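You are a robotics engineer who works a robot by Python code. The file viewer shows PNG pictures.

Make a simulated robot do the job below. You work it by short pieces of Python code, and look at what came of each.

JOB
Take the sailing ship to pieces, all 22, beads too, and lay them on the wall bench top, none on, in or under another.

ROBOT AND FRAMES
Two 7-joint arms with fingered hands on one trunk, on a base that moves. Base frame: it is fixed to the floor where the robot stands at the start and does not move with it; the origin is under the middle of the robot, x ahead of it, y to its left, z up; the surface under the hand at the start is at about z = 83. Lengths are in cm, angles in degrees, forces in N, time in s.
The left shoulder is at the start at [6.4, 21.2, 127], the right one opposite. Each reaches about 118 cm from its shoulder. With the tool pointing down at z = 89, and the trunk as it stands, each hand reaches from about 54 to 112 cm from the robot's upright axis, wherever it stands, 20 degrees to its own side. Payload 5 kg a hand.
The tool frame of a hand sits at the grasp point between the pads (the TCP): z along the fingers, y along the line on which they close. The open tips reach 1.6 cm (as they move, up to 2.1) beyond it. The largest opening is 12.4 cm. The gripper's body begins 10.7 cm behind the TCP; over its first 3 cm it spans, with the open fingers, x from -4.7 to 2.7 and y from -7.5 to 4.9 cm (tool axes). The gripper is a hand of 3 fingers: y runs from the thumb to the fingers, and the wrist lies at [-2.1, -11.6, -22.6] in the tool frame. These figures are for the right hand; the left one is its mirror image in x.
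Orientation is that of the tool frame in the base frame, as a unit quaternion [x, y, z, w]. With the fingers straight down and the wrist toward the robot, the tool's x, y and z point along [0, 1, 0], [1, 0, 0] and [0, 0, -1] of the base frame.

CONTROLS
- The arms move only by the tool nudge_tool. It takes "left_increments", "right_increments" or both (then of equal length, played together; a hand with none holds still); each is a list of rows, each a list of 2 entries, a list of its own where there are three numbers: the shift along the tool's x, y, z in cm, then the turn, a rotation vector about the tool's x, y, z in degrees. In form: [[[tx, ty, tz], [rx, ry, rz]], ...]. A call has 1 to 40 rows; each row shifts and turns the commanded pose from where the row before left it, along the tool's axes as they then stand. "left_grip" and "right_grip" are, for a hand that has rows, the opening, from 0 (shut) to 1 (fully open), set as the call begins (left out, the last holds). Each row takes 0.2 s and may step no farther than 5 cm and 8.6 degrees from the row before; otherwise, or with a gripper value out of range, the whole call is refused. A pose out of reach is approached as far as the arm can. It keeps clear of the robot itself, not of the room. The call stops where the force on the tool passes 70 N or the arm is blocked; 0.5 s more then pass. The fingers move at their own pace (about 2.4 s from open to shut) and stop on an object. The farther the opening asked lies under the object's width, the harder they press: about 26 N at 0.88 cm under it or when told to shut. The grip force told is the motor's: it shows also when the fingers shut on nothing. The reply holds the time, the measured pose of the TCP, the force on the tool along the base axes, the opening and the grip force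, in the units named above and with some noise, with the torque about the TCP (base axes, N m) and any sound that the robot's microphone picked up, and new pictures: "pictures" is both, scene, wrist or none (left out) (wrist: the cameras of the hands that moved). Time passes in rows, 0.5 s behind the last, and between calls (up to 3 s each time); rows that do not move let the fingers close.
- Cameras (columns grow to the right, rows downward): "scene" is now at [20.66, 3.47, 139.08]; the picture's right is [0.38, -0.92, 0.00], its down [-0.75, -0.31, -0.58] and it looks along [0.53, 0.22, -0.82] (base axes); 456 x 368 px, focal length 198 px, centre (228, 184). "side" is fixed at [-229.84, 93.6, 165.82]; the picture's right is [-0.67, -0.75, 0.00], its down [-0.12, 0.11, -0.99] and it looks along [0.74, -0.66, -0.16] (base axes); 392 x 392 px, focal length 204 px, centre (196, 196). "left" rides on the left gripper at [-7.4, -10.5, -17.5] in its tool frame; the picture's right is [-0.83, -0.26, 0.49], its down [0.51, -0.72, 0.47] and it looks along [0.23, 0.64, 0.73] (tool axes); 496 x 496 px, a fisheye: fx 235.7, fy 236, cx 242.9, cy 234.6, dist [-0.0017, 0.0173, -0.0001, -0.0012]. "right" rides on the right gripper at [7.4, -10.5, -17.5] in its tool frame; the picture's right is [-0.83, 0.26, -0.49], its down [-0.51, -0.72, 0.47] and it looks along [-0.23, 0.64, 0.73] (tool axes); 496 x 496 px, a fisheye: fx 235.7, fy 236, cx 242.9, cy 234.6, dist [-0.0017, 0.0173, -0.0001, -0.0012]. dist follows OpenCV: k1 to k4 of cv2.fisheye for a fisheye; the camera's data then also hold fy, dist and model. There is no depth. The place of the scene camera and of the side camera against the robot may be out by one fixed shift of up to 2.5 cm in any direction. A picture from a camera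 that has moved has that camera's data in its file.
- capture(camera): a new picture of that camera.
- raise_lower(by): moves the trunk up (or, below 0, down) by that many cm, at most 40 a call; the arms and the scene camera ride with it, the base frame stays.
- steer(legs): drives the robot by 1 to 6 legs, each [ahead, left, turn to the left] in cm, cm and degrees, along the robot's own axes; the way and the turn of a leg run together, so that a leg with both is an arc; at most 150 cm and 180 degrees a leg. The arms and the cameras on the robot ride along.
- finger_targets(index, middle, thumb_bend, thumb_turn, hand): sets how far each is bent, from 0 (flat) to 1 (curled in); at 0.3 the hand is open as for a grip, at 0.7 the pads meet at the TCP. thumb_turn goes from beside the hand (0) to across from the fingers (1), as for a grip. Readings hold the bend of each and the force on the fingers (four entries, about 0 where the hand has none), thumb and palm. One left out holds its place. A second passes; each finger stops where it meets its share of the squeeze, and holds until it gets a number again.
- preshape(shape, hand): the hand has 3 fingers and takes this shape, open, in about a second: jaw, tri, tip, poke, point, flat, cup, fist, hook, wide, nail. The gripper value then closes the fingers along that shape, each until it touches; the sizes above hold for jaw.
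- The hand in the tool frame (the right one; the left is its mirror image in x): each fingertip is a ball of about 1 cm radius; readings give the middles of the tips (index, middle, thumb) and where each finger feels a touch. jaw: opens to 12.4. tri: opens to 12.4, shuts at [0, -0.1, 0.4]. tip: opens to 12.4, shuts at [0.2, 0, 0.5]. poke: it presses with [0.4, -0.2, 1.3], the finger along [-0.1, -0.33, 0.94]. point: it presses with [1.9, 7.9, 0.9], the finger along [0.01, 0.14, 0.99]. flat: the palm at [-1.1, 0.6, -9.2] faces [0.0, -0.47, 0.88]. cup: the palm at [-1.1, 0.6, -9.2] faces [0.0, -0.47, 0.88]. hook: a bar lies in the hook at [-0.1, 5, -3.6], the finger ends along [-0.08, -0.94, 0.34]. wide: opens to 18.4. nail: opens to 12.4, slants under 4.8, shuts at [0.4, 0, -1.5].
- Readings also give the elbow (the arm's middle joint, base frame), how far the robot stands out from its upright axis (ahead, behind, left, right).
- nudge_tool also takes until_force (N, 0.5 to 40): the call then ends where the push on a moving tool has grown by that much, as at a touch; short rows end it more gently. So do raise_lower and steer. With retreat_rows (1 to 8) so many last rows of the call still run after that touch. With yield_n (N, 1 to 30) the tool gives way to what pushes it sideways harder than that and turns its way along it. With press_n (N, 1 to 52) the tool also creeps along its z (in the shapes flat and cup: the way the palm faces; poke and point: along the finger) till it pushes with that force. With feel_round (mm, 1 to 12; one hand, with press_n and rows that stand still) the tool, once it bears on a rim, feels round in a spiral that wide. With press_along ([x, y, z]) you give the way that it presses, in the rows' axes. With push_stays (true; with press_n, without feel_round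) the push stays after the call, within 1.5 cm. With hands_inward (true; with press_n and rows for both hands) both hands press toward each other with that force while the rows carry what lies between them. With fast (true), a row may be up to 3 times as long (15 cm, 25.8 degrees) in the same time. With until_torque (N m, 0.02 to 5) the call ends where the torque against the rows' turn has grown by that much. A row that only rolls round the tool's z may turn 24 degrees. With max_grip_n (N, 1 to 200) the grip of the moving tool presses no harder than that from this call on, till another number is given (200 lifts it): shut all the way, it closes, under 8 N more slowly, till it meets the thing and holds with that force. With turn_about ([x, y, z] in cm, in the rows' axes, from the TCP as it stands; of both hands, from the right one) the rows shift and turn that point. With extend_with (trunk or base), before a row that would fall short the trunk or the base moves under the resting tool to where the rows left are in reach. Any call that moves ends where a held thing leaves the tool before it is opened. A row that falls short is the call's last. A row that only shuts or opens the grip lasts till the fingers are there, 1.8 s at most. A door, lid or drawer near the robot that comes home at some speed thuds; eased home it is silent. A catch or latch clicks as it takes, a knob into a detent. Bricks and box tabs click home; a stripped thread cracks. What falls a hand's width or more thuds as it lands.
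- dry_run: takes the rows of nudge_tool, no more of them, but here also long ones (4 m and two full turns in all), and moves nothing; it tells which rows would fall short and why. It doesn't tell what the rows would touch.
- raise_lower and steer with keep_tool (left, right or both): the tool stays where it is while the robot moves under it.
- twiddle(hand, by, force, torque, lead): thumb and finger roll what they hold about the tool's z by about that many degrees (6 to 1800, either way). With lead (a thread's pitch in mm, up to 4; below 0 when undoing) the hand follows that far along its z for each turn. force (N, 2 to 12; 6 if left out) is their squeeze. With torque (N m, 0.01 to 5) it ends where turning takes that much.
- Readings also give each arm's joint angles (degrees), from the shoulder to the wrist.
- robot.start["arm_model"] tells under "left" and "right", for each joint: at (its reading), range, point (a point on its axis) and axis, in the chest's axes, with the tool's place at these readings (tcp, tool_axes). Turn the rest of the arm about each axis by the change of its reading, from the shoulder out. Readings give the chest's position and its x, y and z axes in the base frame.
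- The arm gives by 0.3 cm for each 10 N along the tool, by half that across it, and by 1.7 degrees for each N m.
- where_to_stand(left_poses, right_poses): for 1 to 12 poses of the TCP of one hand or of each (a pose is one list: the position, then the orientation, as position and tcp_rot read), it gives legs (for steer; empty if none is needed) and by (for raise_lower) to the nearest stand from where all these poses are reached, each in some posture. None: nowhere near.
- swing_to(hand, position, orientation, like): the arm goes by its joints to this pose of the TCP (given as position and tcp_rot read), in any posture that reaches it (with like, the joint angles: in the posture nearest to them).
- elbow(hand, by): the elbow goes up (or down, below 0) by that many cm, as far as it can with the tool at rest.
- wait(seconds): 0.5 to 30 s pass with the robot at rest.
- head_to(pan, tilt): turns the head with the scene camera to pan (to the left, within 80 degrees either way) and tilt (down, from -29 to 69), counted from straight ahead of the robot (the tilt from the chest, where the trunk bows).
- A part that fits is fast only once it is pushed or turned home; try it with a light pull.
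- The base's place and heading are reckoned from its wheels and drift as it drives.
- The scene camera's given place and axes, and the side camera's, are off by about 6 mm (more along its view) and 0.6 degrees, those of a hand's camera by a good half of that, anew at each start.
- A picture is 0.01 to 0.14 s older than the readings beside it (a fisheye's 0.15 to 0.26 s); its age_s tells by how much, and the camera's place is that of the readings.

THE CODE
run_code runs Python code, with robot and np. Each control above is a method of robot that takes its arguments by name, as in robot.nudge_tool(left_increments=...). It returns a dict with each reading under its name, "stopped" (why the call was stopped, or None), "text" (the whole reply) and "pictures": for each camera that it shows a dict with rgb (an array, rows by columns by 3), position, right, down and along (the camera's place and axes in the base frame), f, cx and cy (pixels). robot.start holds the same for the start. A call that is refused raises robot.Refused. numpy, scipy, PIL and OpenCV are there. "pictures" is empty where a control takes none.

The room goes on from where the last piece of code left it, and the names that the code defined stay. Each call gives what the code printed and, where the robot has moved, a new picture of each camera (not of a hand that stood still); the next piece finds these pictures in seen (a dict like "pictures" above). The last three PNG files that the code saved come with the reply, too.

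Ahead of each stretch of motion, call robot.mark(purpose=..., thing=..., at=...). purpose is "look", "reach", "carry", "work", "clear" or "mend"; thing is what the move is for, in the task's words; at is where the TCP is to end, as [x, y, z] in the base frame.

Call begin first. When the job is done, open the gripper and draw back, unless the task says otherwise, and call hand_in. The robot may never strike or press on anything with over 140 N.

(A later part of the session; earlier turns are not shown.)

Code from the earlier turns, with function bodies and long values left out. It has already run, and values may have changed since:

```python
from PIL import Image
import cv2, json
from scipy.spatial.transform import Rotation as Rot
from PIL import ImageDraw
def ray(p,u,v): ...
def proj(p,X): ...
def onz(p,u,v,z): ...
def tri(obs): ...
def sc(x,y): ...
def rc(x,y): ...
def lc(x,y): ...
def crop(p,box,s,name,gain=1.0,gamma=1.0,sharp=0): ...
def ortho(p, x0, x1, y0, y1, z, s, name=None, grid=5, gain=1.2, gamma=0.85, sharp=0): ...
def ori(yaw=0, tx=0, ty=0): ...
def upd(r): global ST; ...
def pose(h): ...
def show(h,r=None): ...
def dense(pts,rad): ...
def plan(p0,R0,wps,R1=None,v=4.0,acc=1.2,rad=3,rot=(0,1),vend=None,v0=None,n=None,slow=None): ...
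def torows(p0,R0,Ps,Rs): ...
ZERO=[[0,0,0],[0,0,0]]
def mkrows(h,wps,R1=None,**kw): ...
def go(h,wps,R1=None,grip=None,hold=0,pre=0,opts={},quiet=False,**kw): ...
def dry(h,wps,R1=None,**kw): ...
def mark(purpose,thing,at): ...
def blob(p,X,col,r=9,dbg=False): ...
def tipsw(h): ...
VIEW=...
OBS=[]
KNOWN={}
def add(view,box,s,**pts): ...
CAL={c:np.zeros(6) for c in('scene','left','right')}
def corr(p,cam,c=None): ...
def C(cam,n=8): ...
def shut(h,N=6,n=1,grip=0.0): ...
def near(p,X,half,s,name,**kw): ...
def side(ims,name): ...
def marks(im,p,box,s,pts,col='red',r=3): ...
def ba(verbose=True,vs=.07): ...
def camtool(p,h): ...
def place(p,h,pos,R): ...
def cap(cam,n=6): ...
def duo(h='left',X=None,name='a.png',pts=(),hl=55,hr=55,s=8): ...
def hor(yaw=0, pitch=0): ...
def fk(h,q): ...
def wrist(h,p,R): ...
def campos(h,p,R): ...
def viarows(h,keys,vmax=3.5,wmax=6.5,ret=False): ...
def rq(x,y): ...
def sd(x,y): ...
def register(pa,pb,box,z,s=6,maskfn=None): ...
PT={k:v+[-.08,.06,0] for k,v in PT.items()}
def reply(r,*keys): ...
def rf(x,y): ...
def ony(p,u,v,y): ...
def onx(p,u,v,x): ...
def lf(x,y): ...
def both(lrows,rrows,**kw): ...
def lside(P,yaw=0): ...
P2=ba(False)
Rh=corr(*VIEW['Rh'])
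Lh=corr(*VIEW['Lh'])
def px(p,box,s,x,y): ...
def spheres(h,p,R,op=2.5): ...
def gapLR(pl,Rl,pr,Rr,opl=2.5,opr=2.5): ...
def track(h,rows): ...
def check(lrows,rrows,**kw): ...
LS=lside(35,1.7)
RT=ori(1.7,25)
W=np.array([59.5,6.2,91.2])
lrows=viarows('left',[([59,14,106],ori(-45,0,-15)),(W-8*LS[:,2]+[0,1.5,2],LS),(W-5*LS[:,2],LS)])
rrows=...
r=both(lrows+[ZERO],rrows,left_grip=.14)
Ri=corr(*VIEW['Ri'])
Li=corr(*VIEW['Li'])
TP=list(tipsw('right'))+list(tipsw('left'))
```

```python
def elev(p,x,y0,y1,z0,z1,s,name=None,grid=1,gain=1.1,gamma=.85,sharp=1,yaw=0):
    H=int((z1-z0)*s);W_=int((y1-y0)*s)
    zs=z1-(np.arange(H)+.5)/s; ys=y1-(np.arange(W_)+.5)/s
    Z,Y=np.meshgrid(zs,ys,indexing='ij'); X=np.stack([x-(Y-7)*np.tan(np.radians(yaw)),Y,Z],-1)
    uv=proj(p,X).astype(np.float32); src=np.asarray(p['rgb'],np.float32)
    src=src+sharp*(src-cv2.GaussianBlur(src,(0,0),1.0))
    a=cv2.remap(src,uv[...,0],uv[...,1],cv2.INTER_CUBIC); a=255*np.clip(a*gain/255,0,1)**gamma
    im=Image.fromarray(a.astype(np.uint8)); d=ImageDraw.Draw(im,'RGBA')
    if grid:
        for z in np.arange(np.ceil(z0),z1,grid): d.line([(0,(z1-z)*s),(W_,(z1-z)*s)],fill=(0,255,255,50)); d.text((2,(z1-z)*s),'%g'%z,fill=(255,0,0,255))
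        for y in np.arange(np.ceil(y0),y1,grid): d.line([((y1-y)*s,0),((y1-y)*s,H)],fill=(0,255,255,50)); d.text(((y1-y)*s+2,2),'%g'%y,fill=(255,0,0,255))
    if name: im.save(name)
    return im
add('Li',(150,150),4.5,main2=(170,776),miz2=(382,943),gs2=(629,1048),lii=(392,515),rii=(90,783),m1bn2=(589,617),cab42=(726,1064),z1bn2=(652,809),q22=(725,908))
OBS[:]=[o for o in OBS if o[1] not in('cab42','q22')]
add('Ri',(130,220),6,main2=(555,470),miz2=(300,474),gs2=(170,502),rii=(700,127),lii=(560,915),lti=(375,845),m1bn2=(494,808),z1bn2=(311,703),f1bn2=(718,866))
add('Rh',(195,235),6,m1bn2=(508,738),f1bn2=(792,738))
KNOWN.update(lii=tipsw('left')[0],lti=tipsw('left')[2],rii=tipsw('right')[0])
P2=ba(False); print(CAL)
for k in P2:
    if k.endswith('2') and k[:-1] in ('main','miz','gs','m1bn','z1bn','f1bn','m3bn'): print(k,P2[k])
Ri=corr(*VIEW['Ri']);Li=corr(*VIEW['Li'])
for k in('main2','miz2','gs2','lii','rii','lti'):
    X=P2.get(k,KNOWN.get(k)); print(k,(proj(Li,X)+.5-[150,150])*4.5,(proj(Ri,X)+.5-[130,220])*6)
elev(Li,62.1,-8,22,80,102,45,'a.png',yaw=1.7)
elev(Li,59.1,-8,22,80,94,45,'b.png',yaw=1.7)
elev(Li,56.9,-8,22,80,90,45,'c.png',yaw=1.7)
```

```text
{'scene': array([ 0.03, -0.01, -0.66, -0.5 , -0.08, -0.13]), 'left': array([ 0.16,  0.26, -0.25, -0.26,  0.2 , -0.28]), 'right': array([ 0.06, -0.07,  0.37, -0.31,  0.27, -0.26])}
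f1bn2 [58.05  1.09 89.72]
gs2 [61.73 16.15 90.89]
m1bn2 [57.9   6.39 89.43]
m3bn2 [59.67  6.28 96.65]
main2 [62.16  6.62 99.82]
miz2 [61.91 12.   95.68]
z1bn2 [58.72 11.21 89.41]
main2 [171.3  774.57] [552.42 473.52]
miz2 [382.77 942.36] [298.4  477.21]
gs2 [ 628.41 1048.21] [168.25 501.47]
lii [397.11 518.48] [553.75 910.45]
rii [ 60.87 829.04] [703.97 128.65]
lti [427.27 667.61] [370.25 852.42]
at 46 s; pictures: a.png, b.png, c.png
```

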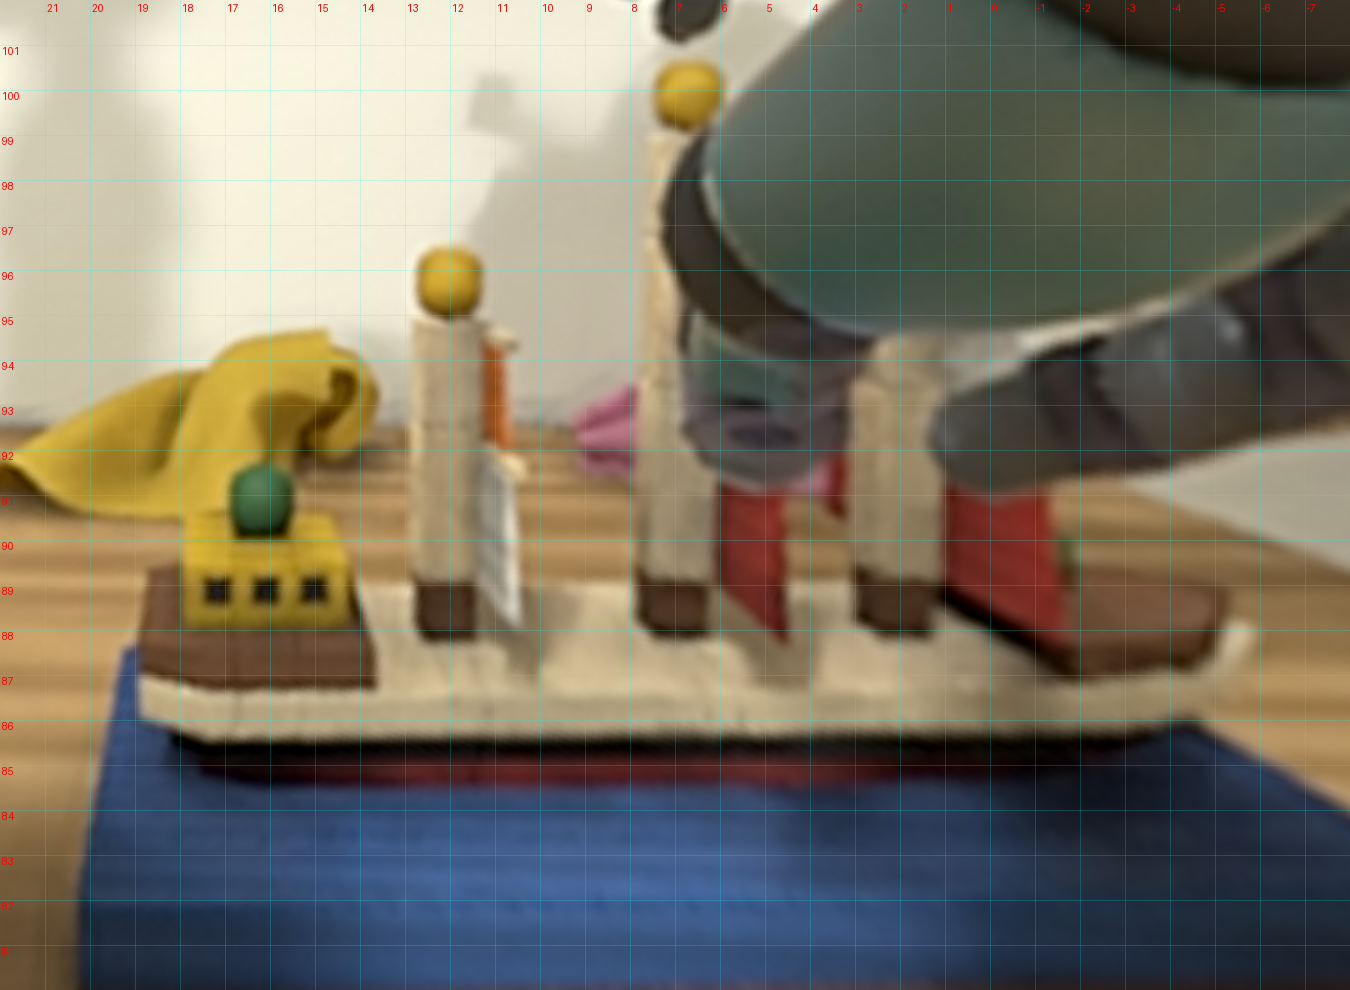

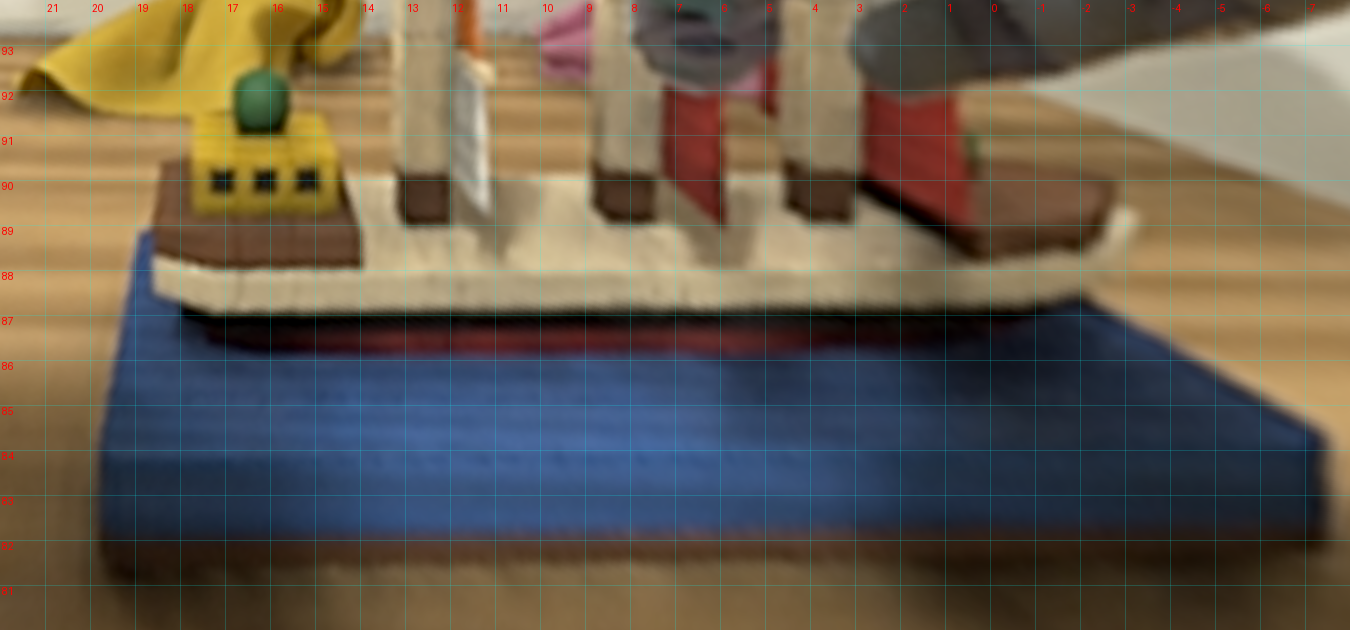

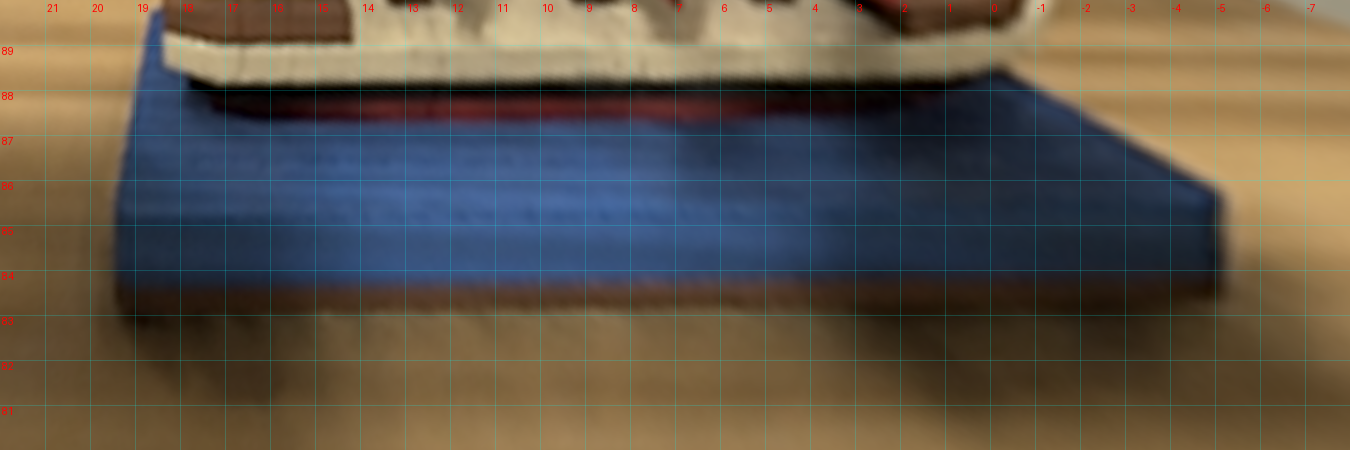

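```python
OBS[:]=[o for o in OBS if not(o[0]=='Li' and o[1]=='rii')]; add('Li',(150,150),4.5,rii=(58,830))
P2=ba(False); print(CAL); print({k:P2[k].round(2).tolist() for k in('main2','miz2','gs2','m1bn2','f1bn2','z1bn2')})
W=np.array([59.3,6.25,91.4])
mark('reach','lowest sail of the main mast',W)
r=both(mkrows('left',[W-2.5*LS[:,2],W],LS,v=1.2,acc=.5)+[ZERO],mkrows('right',[[62.3,5.3,103]],RT,v=.3),right_grip=.28)
reply(r,'right_fingertips','right_shape','right_bend');print(tipsw('left'))
duo('left',pts=[P2['main2'],P2['m1bn2']],hl=60,hr=60)
```

```text
{'scene': array([-0.01,  0.01, -0.62, -0.47, -0.04, -0.12]), 'left': array([ 0.12,  0.3 , -0.17, -0.18,  0.32, -0.32]), 'right': array([ 0.08, -0.05,  0.36, -0.29,  0.29, -0.25])}
{'main2': [62.18, 6.61, 99.79], 'miz2': [61.92, 11.98, 95.66], 'gs2': [61.74, 16.12, 90.88], 'm1bn2': [57.91, 6.38, 89.42], 'f1bn2': [58.06, 1.07, 89.71], 'z1bn2': [58.73, 11.19, 89.41]}
left t 48.3 pos [59.36  6.2  91.24] rot [ 42.9  -42.16 -80.71] F [-0.3, -0.2, -0.5] T [-0.02, 0.01, 0.05] gap 1.43 grip 0.0 ff [0.1, 0.0, 0.0, 0.0, 0.0, 0.1] stop None []
right t 48.3 pos [ 62.06   5.42 103.  ] rot [24.91  0.41  1.71] F [-0.1, 0.6, 0.0] T [0.0, 0.02, 0.0] gap 3.44 grip 0.0 ff [0.1, 0.0, 0.0, 0.0, 0.0, 0.0] stop None []
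{'right_fingertips': [[0.07, 2.58, 0.48], [-1.32, -0.37, -5.71], [-0.01, -2.82, 0.4]], 'right_shape': 'tip', 'right_bend': [0.59, 0.93, 0.59, 1.0]}
[[59.78  4.4  90.7 ]
 [55.41  6.56 95.58]
 [59.59  8.12 91.03]]
left box (176, 219) 8
right box (161, 279) 8
at 48 s; pictures: scene, right, left, side, a.png
```

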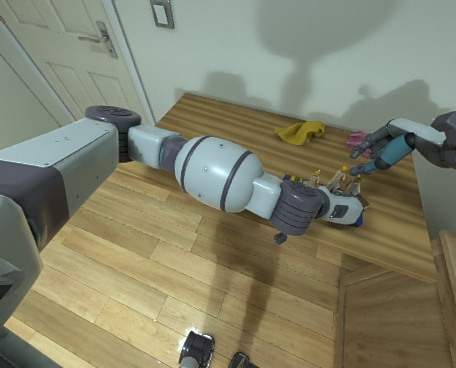

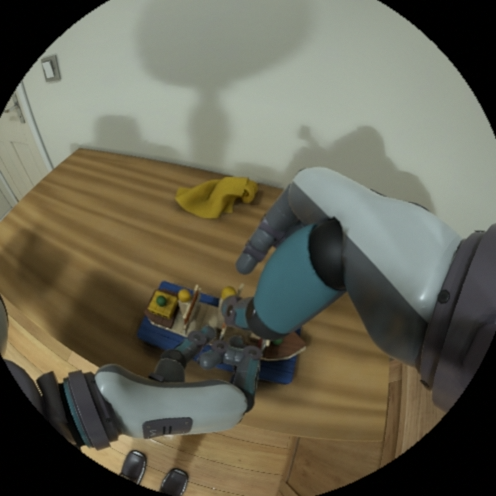

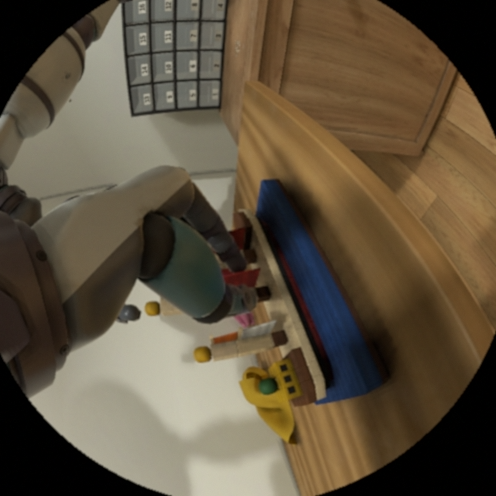

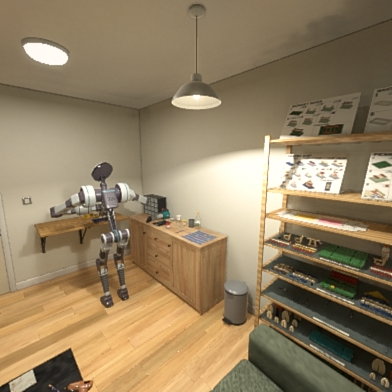

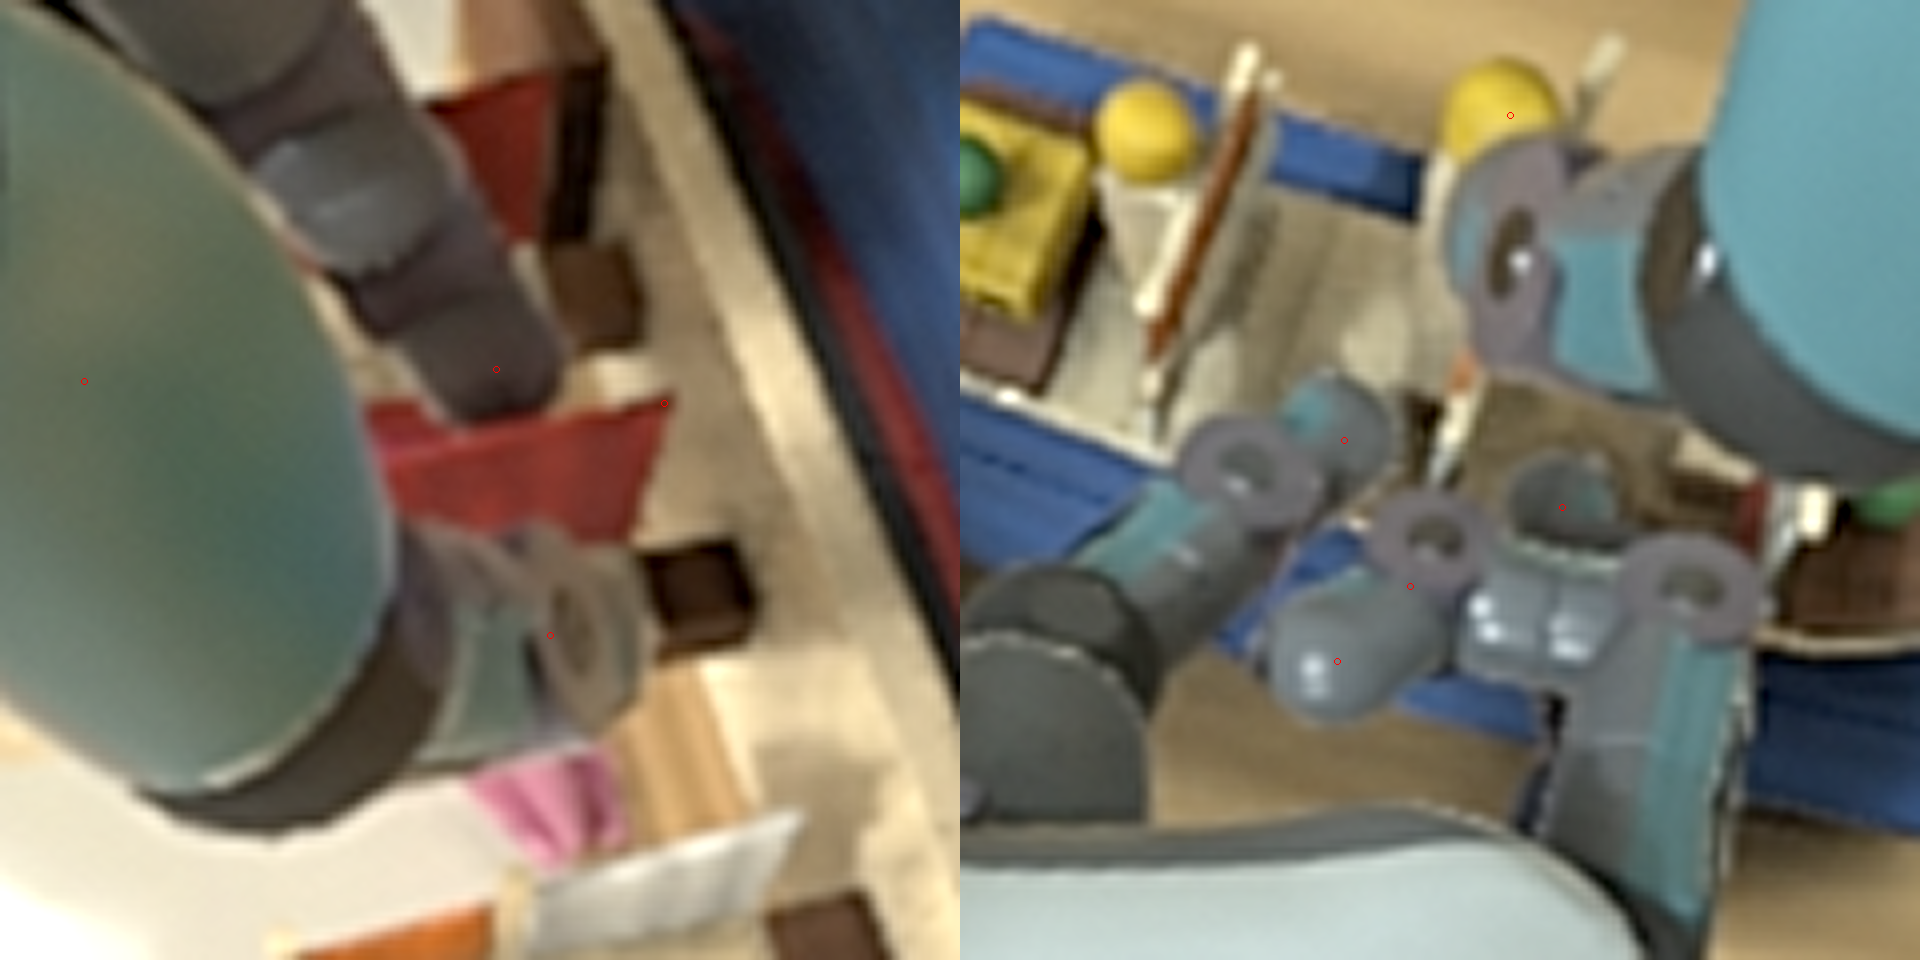

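```python
r=shut('left',15); reply(r,'left_touch','left_mean force')
Lj=C('left',10);Rj=C('right',10)
def beadfit(p,X,col,R=.77,box=16,dbg=None):
    # circle fit on colour edges of a (partly hidden) bead
    u,v=proj(p,X); s=6; a=np.asarray(p['rgb'],np.float32); x0,y0=int(u)-box,int(v)-box
    b=cv2.resize(a[y0:y0+2*box+1,x0:x0+2*box+1],None,fx=s,fy=s,interpolation=cv2.INTER_CUBIC); return b
def pair(X,name='a.png',half=28,s=14,pts=None,cams=('left','right'),views=None):
    ims=[];out=[]
    for i,cam in enumerate(cams):
        q=views[i] if views else C(cam,10); u,v=proj(q,np.array(X)); bx=(int(u)-half,int(v)-half,int(u)+half,int(v)+half); out.append((q,bx,s,i*2*half*s))
        im=crop(q,bx,s,None,1.3,.8,1); d=ImageDraw.Draw(im)
        for Y in (pts or [X]):
            Y=np.array(Y,float); ax=Y-q['position']; e1=np.cross(ax,[.3,.2,1]);e1/=np.linalg.norm(e1);e2=np.cross(ax,e1);e2/=np.linalg.norm(e2)
            c=[tuple((proj(q,Y+.77*(np.cos(t)*e1+np.sin(t)*e2))+.5-np.array(bx[:2]))*s) for t in np.linspace(0,6.284,40)]; d.line(c,fill='cyan')
            uu,vv=(proj(q,Y)+.5-np.array(bx[:2]))*s; d.line([uu-4,vv,uu+4,vv],fill='cyan');d.line([uu,vv-4,uu,vv+4],fill='cyan'); print(cam,'mark at',round(uu+i*2*half*s),round(vv))
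        ims.append(im)
    side(ims,name); return out
def pp(o,i,x,y):
    q,bx,s,off=o[i]; return (q,bx[0]+(x-off)/s-.5,bx[1]+y/s-.5)
O=pair(P2['main2'])
```

```text
left t 49.5 pos [59.37  6.2  91.26] rot [ 42.88 -42.15 -80.59] F [0.1, -0.1, 0.2] T [-0.01, 0.02, -0.03] gap 0.01 grip 15.2 ff [11.8, 0.0, 0.0, 0.1, 11.4, 0.0] stop None []
  tips [[59.36, 6.17, 90.59], [55.21, 6.58, 95.72], [59.53, 7.09, 91.09]]
{'left_touch': [[-0.5, -0.18, 0.49], None, [-0.12, -0.27, 0.25]], 'left_mean force': [0.01, -0.14, 0.01]}
left mark at 407 405
right mark at 1187 413
at 50 s; pictures: scene, left, side, a.png
```

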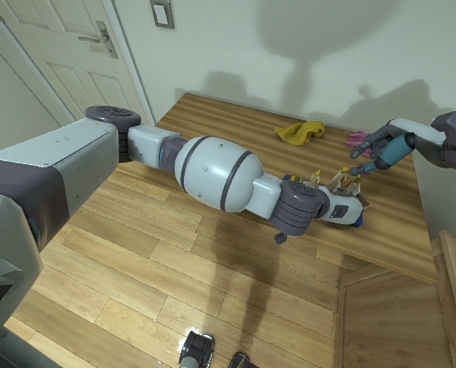

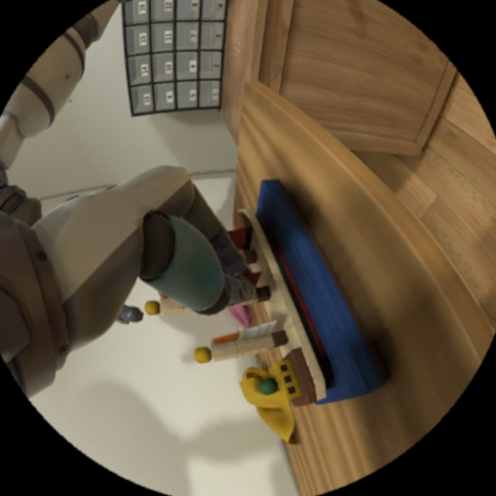

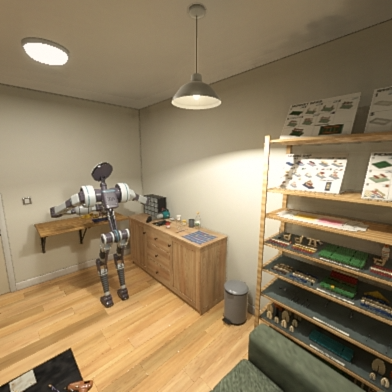

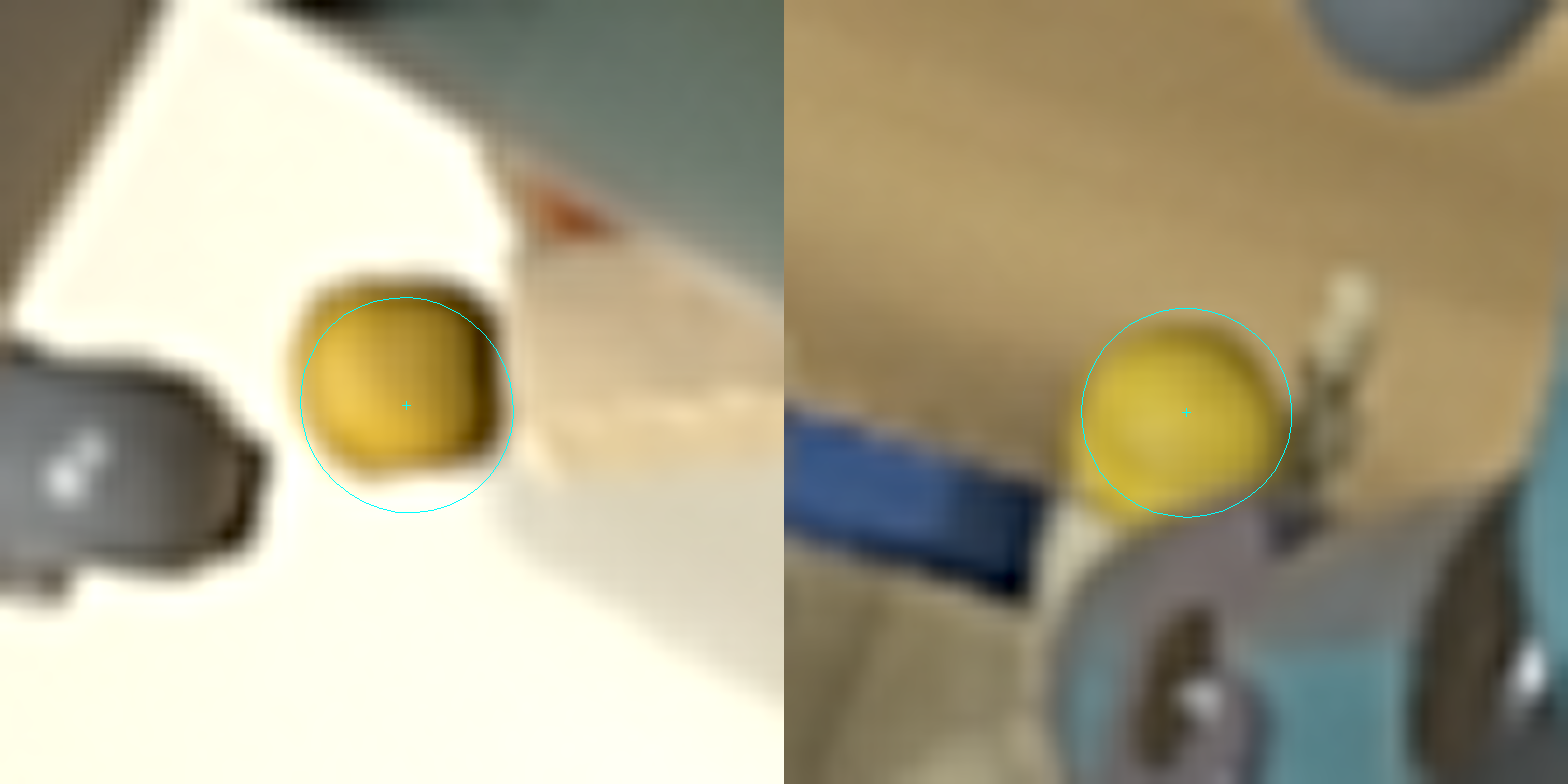

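```python
B,e=tri([pp(O,0,400,377),pp(O,1,1170,432)]);print(B,e)
PIN={'right':np.array([.17,-.12,.52]),'left':np.array([-.17,-.12,.52])}
T=B-RT@PIN['right']
mark('reach','bead on the main mast',T)
r=go('right',[T+[0,0,1.2],T],RT,v=.9,acc=.4,rad=1,hold=1); print('want',T,'tips',tipsw('right'))
O=pair(B,half=35,s=11)
```

```text
[61.95  6.59 99.79] [0.09 0.09]
right t 51.0 pos [ 62.19   6.14 100.19] rot [24.91  0.41  1.71] F [0.3, -0.6, 0.3] T [0.01, -0.01, -0.03] gap 3.25 grip 0.0 ff [0.1, 0.1, 0.0, 0.0, 0.0, 0.0] stop None []
want [ 62.08   6.22 100.19] tips [[ 64.84   6.49  99.82]
 [ 61.86   2.59 104.71]
 [ 59.37   6.21  99.82]]
left mark at 393 391
right mark at 1165 398
at 51 s; pictures: scene, right, side, a.png
```

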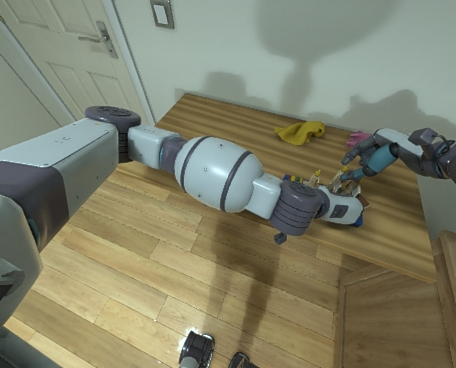

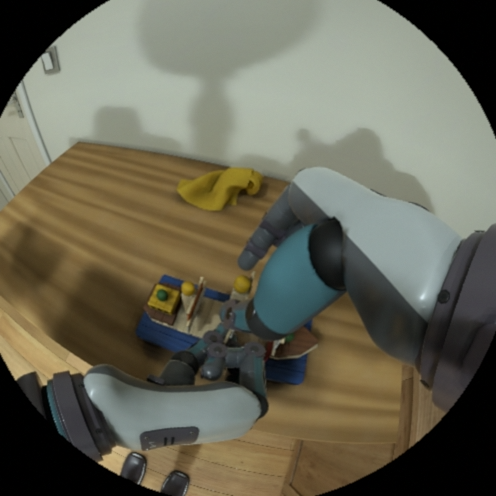

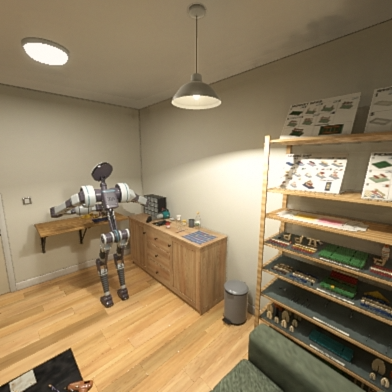

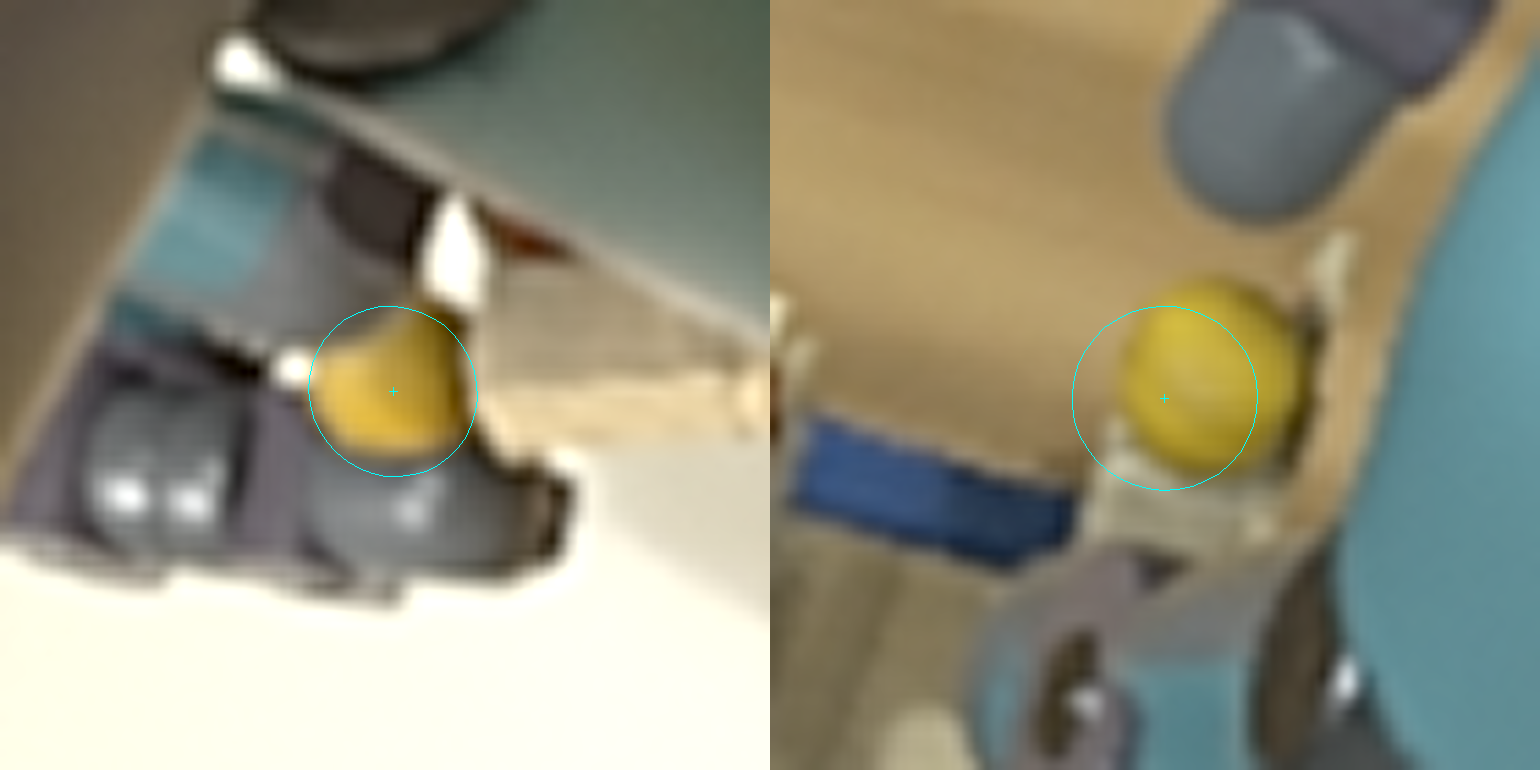

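```python
print(tri([pp(O,0,388,378),pp(O,1,1215,378)]))
Lk,Rk=O[0][0],O[1][0]
for k,c in(('miz2','y'),('gs2','g')):
    for nm,q in(('Li',Li),('Lj',Lj),('Lk',Lk),('Ri',Ri),('Rj',Rj),('Rk',Rk)):
        b=blob(q,P2[k],c,r=11); print(k,nm,np.array(b[:2])-proj(q,P2[k]) if b else None)
q=Rk;bx=(135,235,290,345);marks(crop(q,bx,8,None,1.3,.8,1),q,bx,8,[P2['miz2'],P2['gs2'],B]+list(tipsw('right'))+list(tipsw('left')),'cyan').save('a.png')
print(robot.capture(camera='right')['pictures']['right']['position'],cap('right',1)['position'])
```

```text
(array([62.24,  6.28, 99.89]), array([0.03, 0.03]))
miz2 Li [-0.24  0.38]
miz2 Lj [-0.41 -0.73]
miz2 Lk [-0.61 -1.54]
miz2 Ri [-4.    2.14]
miz2 Rj [-4.24  2.7 ]
miz2 Rk [-2.06  2.34]
gs2 Li [-0.19  0.79]
gs2 Lj [-0.23 -0.69]
gs2 Lk [-0.26 -0.63]
gs2 Ri [-0.    0.29]
gs2 Rj [-1.    1.05]
gs2 Rk [-0.43  1.11]
[ 51.63   5.31 119.16] [ 51.73   5.14 119.23]
at 51 s; pictures: a.png
```

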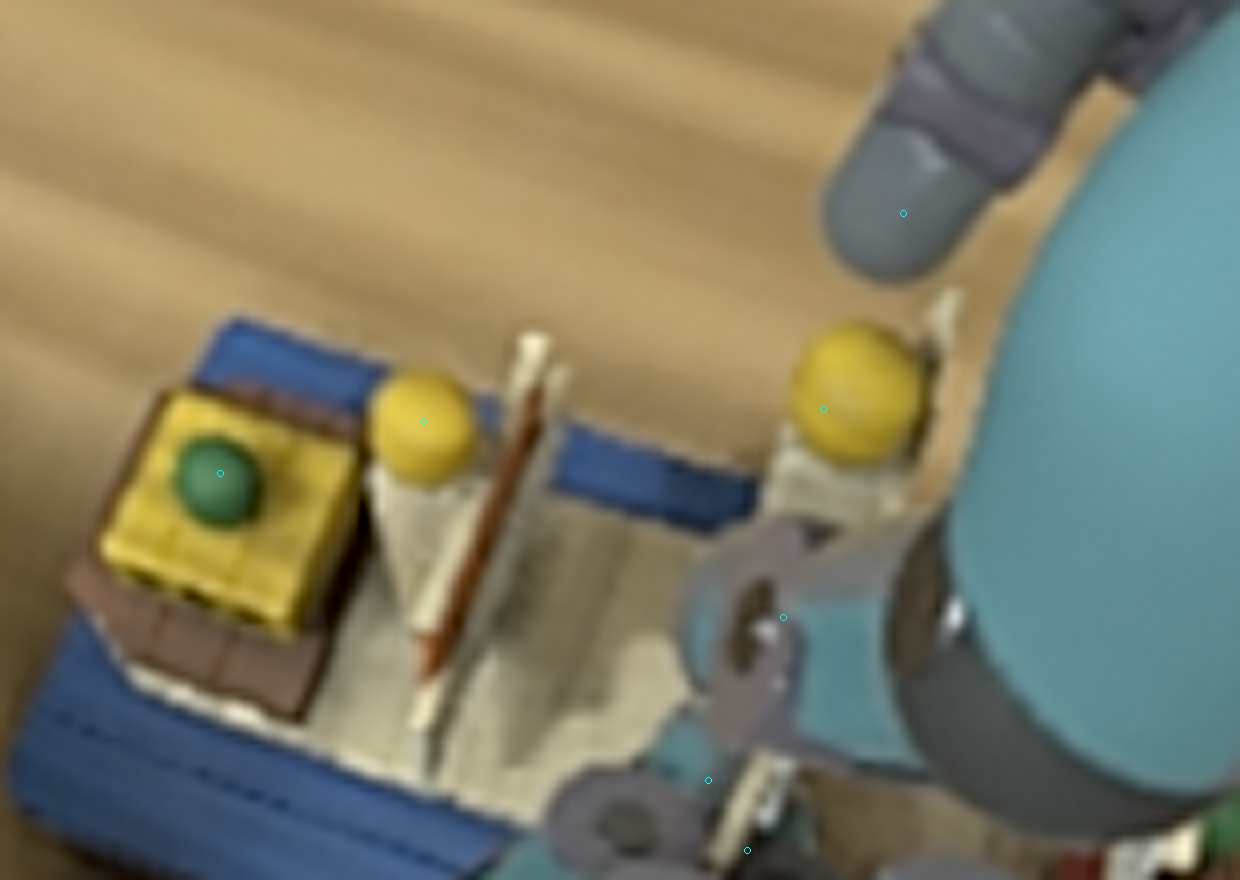

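```python
r=go('right',[pose('right')[0]+[.12,-.17,.03]],v=.3,quiet=True)
r=shut('right',12); reply(r,'right_touch','right_fingertips','right_mean force','left_mean force')
O=pair(tipsw('right')[[0,2]].mean(0),half=35,s=11)
```

```text
right t 53.4 pos [ 62.27   6.   100.17] rot [24.91  0.41  1.55] F [-0.5, 0.2, -0.2] T [0.02, -0.01, 0.0] gap 0.27 grip 8.3 ff [0.3, 0.1, 0.0, 0.0, 0.4, 0.1] stop None []
  tips [[63.52, 6.57, 99.73], [62.0, 2.41, 104.84], [60.96, 6.12, 99.84]]
{'right_touch': [[0.29, 0.83, 0.51], None, [0.12, -0.64, 0.5]], 'right_fingertips': [[0.3, 1.27, 0.62], [-1.28, -0.37, -5.74], [0.0, -1.31, 0.37]], 'right_mean force': [-0.1, 0.09, 0.3], 'left_mean force': [-0.44, -0.66, 0.78]}
left mark at 397 391
right mark at 1163 391
at 54 s; pictures: scene, right, side, a.png
```

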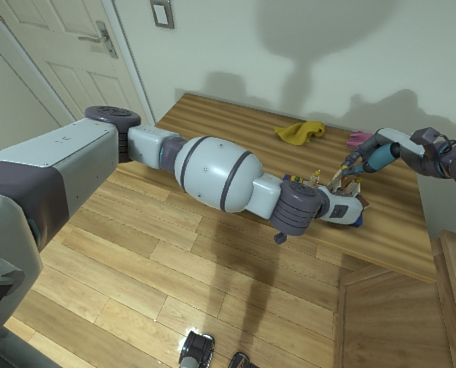

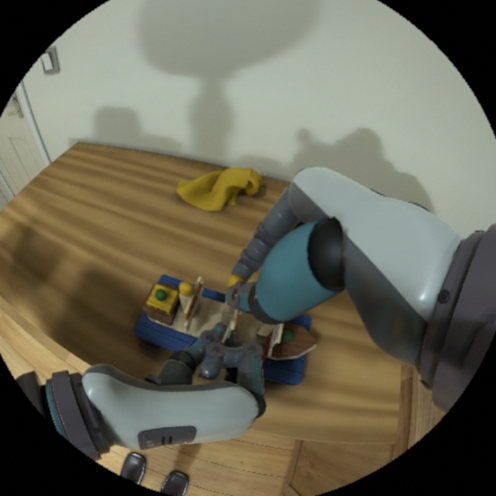

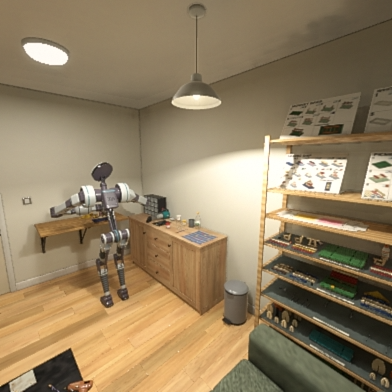

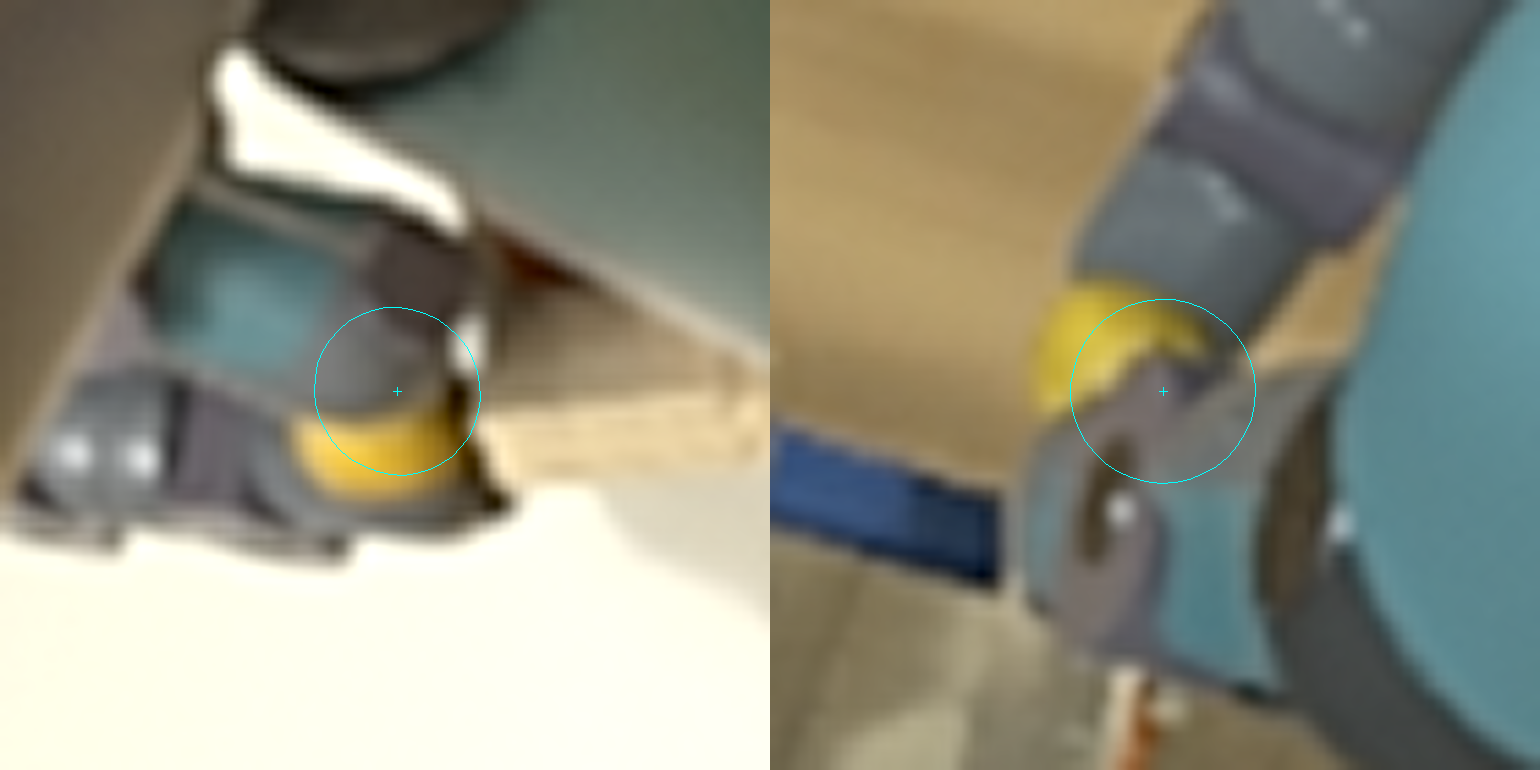

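```python
r=upd(robot.wait(seconds=0.5)); show('right',r); show('left',r); reply(r,'right_touch','right_fingertips','right_mean force','left_mean force','right_bend')
O=pair(tipsw('right')[[0,2]].mean(0),half=35,s=11)
```

```text
right t 54.3 pos [ 62.28   5.97 100.17] rot [24.91  0.41  1.55] F [-0.2, -1.4, 0.6] T [0.0, 0.01, 0.0] gap 0.32 grip 5.5 ff [5.0, 0.2, 0.1, 0.0, 5.5, 0.0] stop None []
left t 54.3 pos [59.35  6.23 91.28] rot [ 42.95 -42.03 -80.36] F [-0.6, -0.1, 1.3] T [-0.12, -0.01, 0.07] gap 0.01 grip 14.8 ff [16.5, 0.0, 0.1, 0.0, 17.3, 0.1] stop None []
{'right_touch': [[0.35, 0.75, 0.51], None, [0.02, -0.83, 0.58]], 'right_fingertips': [[0.3, 1.07, 0.51], [-1.24, -0.39, -6.8], [-0.04, -1.14, 0.29]], 'right_mean force': [-0.35, -0.98, 0.12], 'left_mean force': [-0.41, 0.84, 0.72], 'right_bend': [0.68, 0.99, 0.69, 1.0]}
left mark at 401 393
right mark at 1170 401
at 54 s; pictures: scene, side, a.png
```

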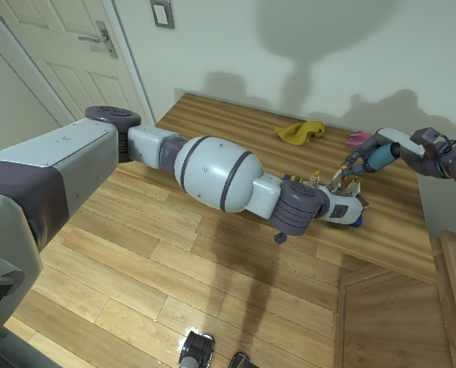

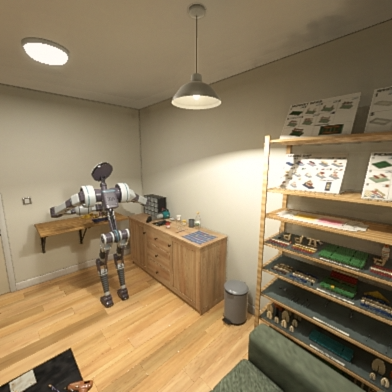

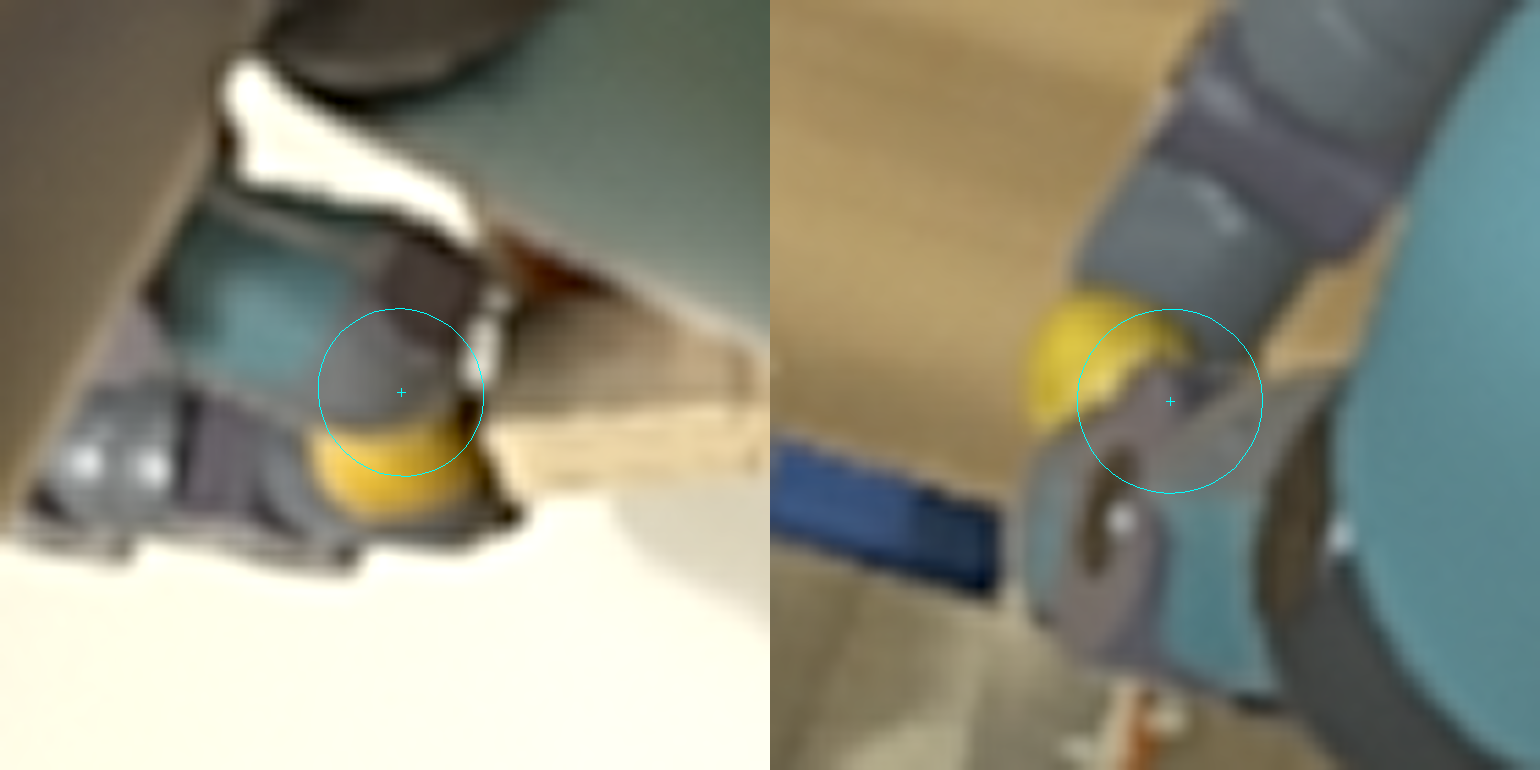

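```python
mark('mend','bead on the main mast',[62.1,6.6,102.6])
r=go('right',[[62.2,6.1,100.8],[62.1,6.6,102.6]],ori(1.7,0),grip=.2,pre=2,v=.8,rot=(.2,1),rad=1)
r=upd(robot.preshape(shape='tri',hand='right')); reply(r,'right_fingertips','right_bend')
r=shut('right',4,grip=.2); reply(r,'right_fingertips','right_bend')
O=pair([62.1,6.6,99.8],half=45,s=9,pts=[[62.1,6.6,99.8]]+list(tipsw('right')))
```

```text
right t 57.5 pos [ 62.06   6.6  102.67] rot [0.4  0.08 1.38] F [1.2, -0.8, -0.1] T [-0.01, 0.02, -0.04] gap 2.36 grip 0.0 ff [0.1, 0.0, 0.1, 0.0, 0.0, 0.0] stop None []
{'right_fingertips': [[1.1, 7.03, 0.49], [-1.31, 6.81, 0.48], [-0.02, -7.13, 0.34]], 'right_bend': [0.32, 0.33, 0.31, 0.97]}
right t 60.9 pos [ 62.05   6.6  102.66] rot [0.41 0.24 1.46] F [0.5, 0.1, -0.7] T [-0.01, 0.0, -0.02] gap 2.63 grip 0.1 ff [0.1, 0.0, 0.0, 0.0, 0.1, 0.1] stop None []
  tips [[64.1, 7.85, 102.07], [64.31, 5.4, 102.23], [59.7, 6.55, 102.36]]
{'right_fingertips': [[1.19, 2.08, 0.59], [-1.26, 2.23, 0.41], [0.01, -2.35, 0.31]], 'right_bend': [0.62, 0.62, 0.61, 1.0]}
left mark at 413 417
left mark at 278 602
left mark at 260 421
left mark at 124 349
right mark at 1223 411
right mark at 1279 139
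right mark at 1478 229
right mark at 1267 550
at 61 s; pictures: scene, right, side, a.png
```

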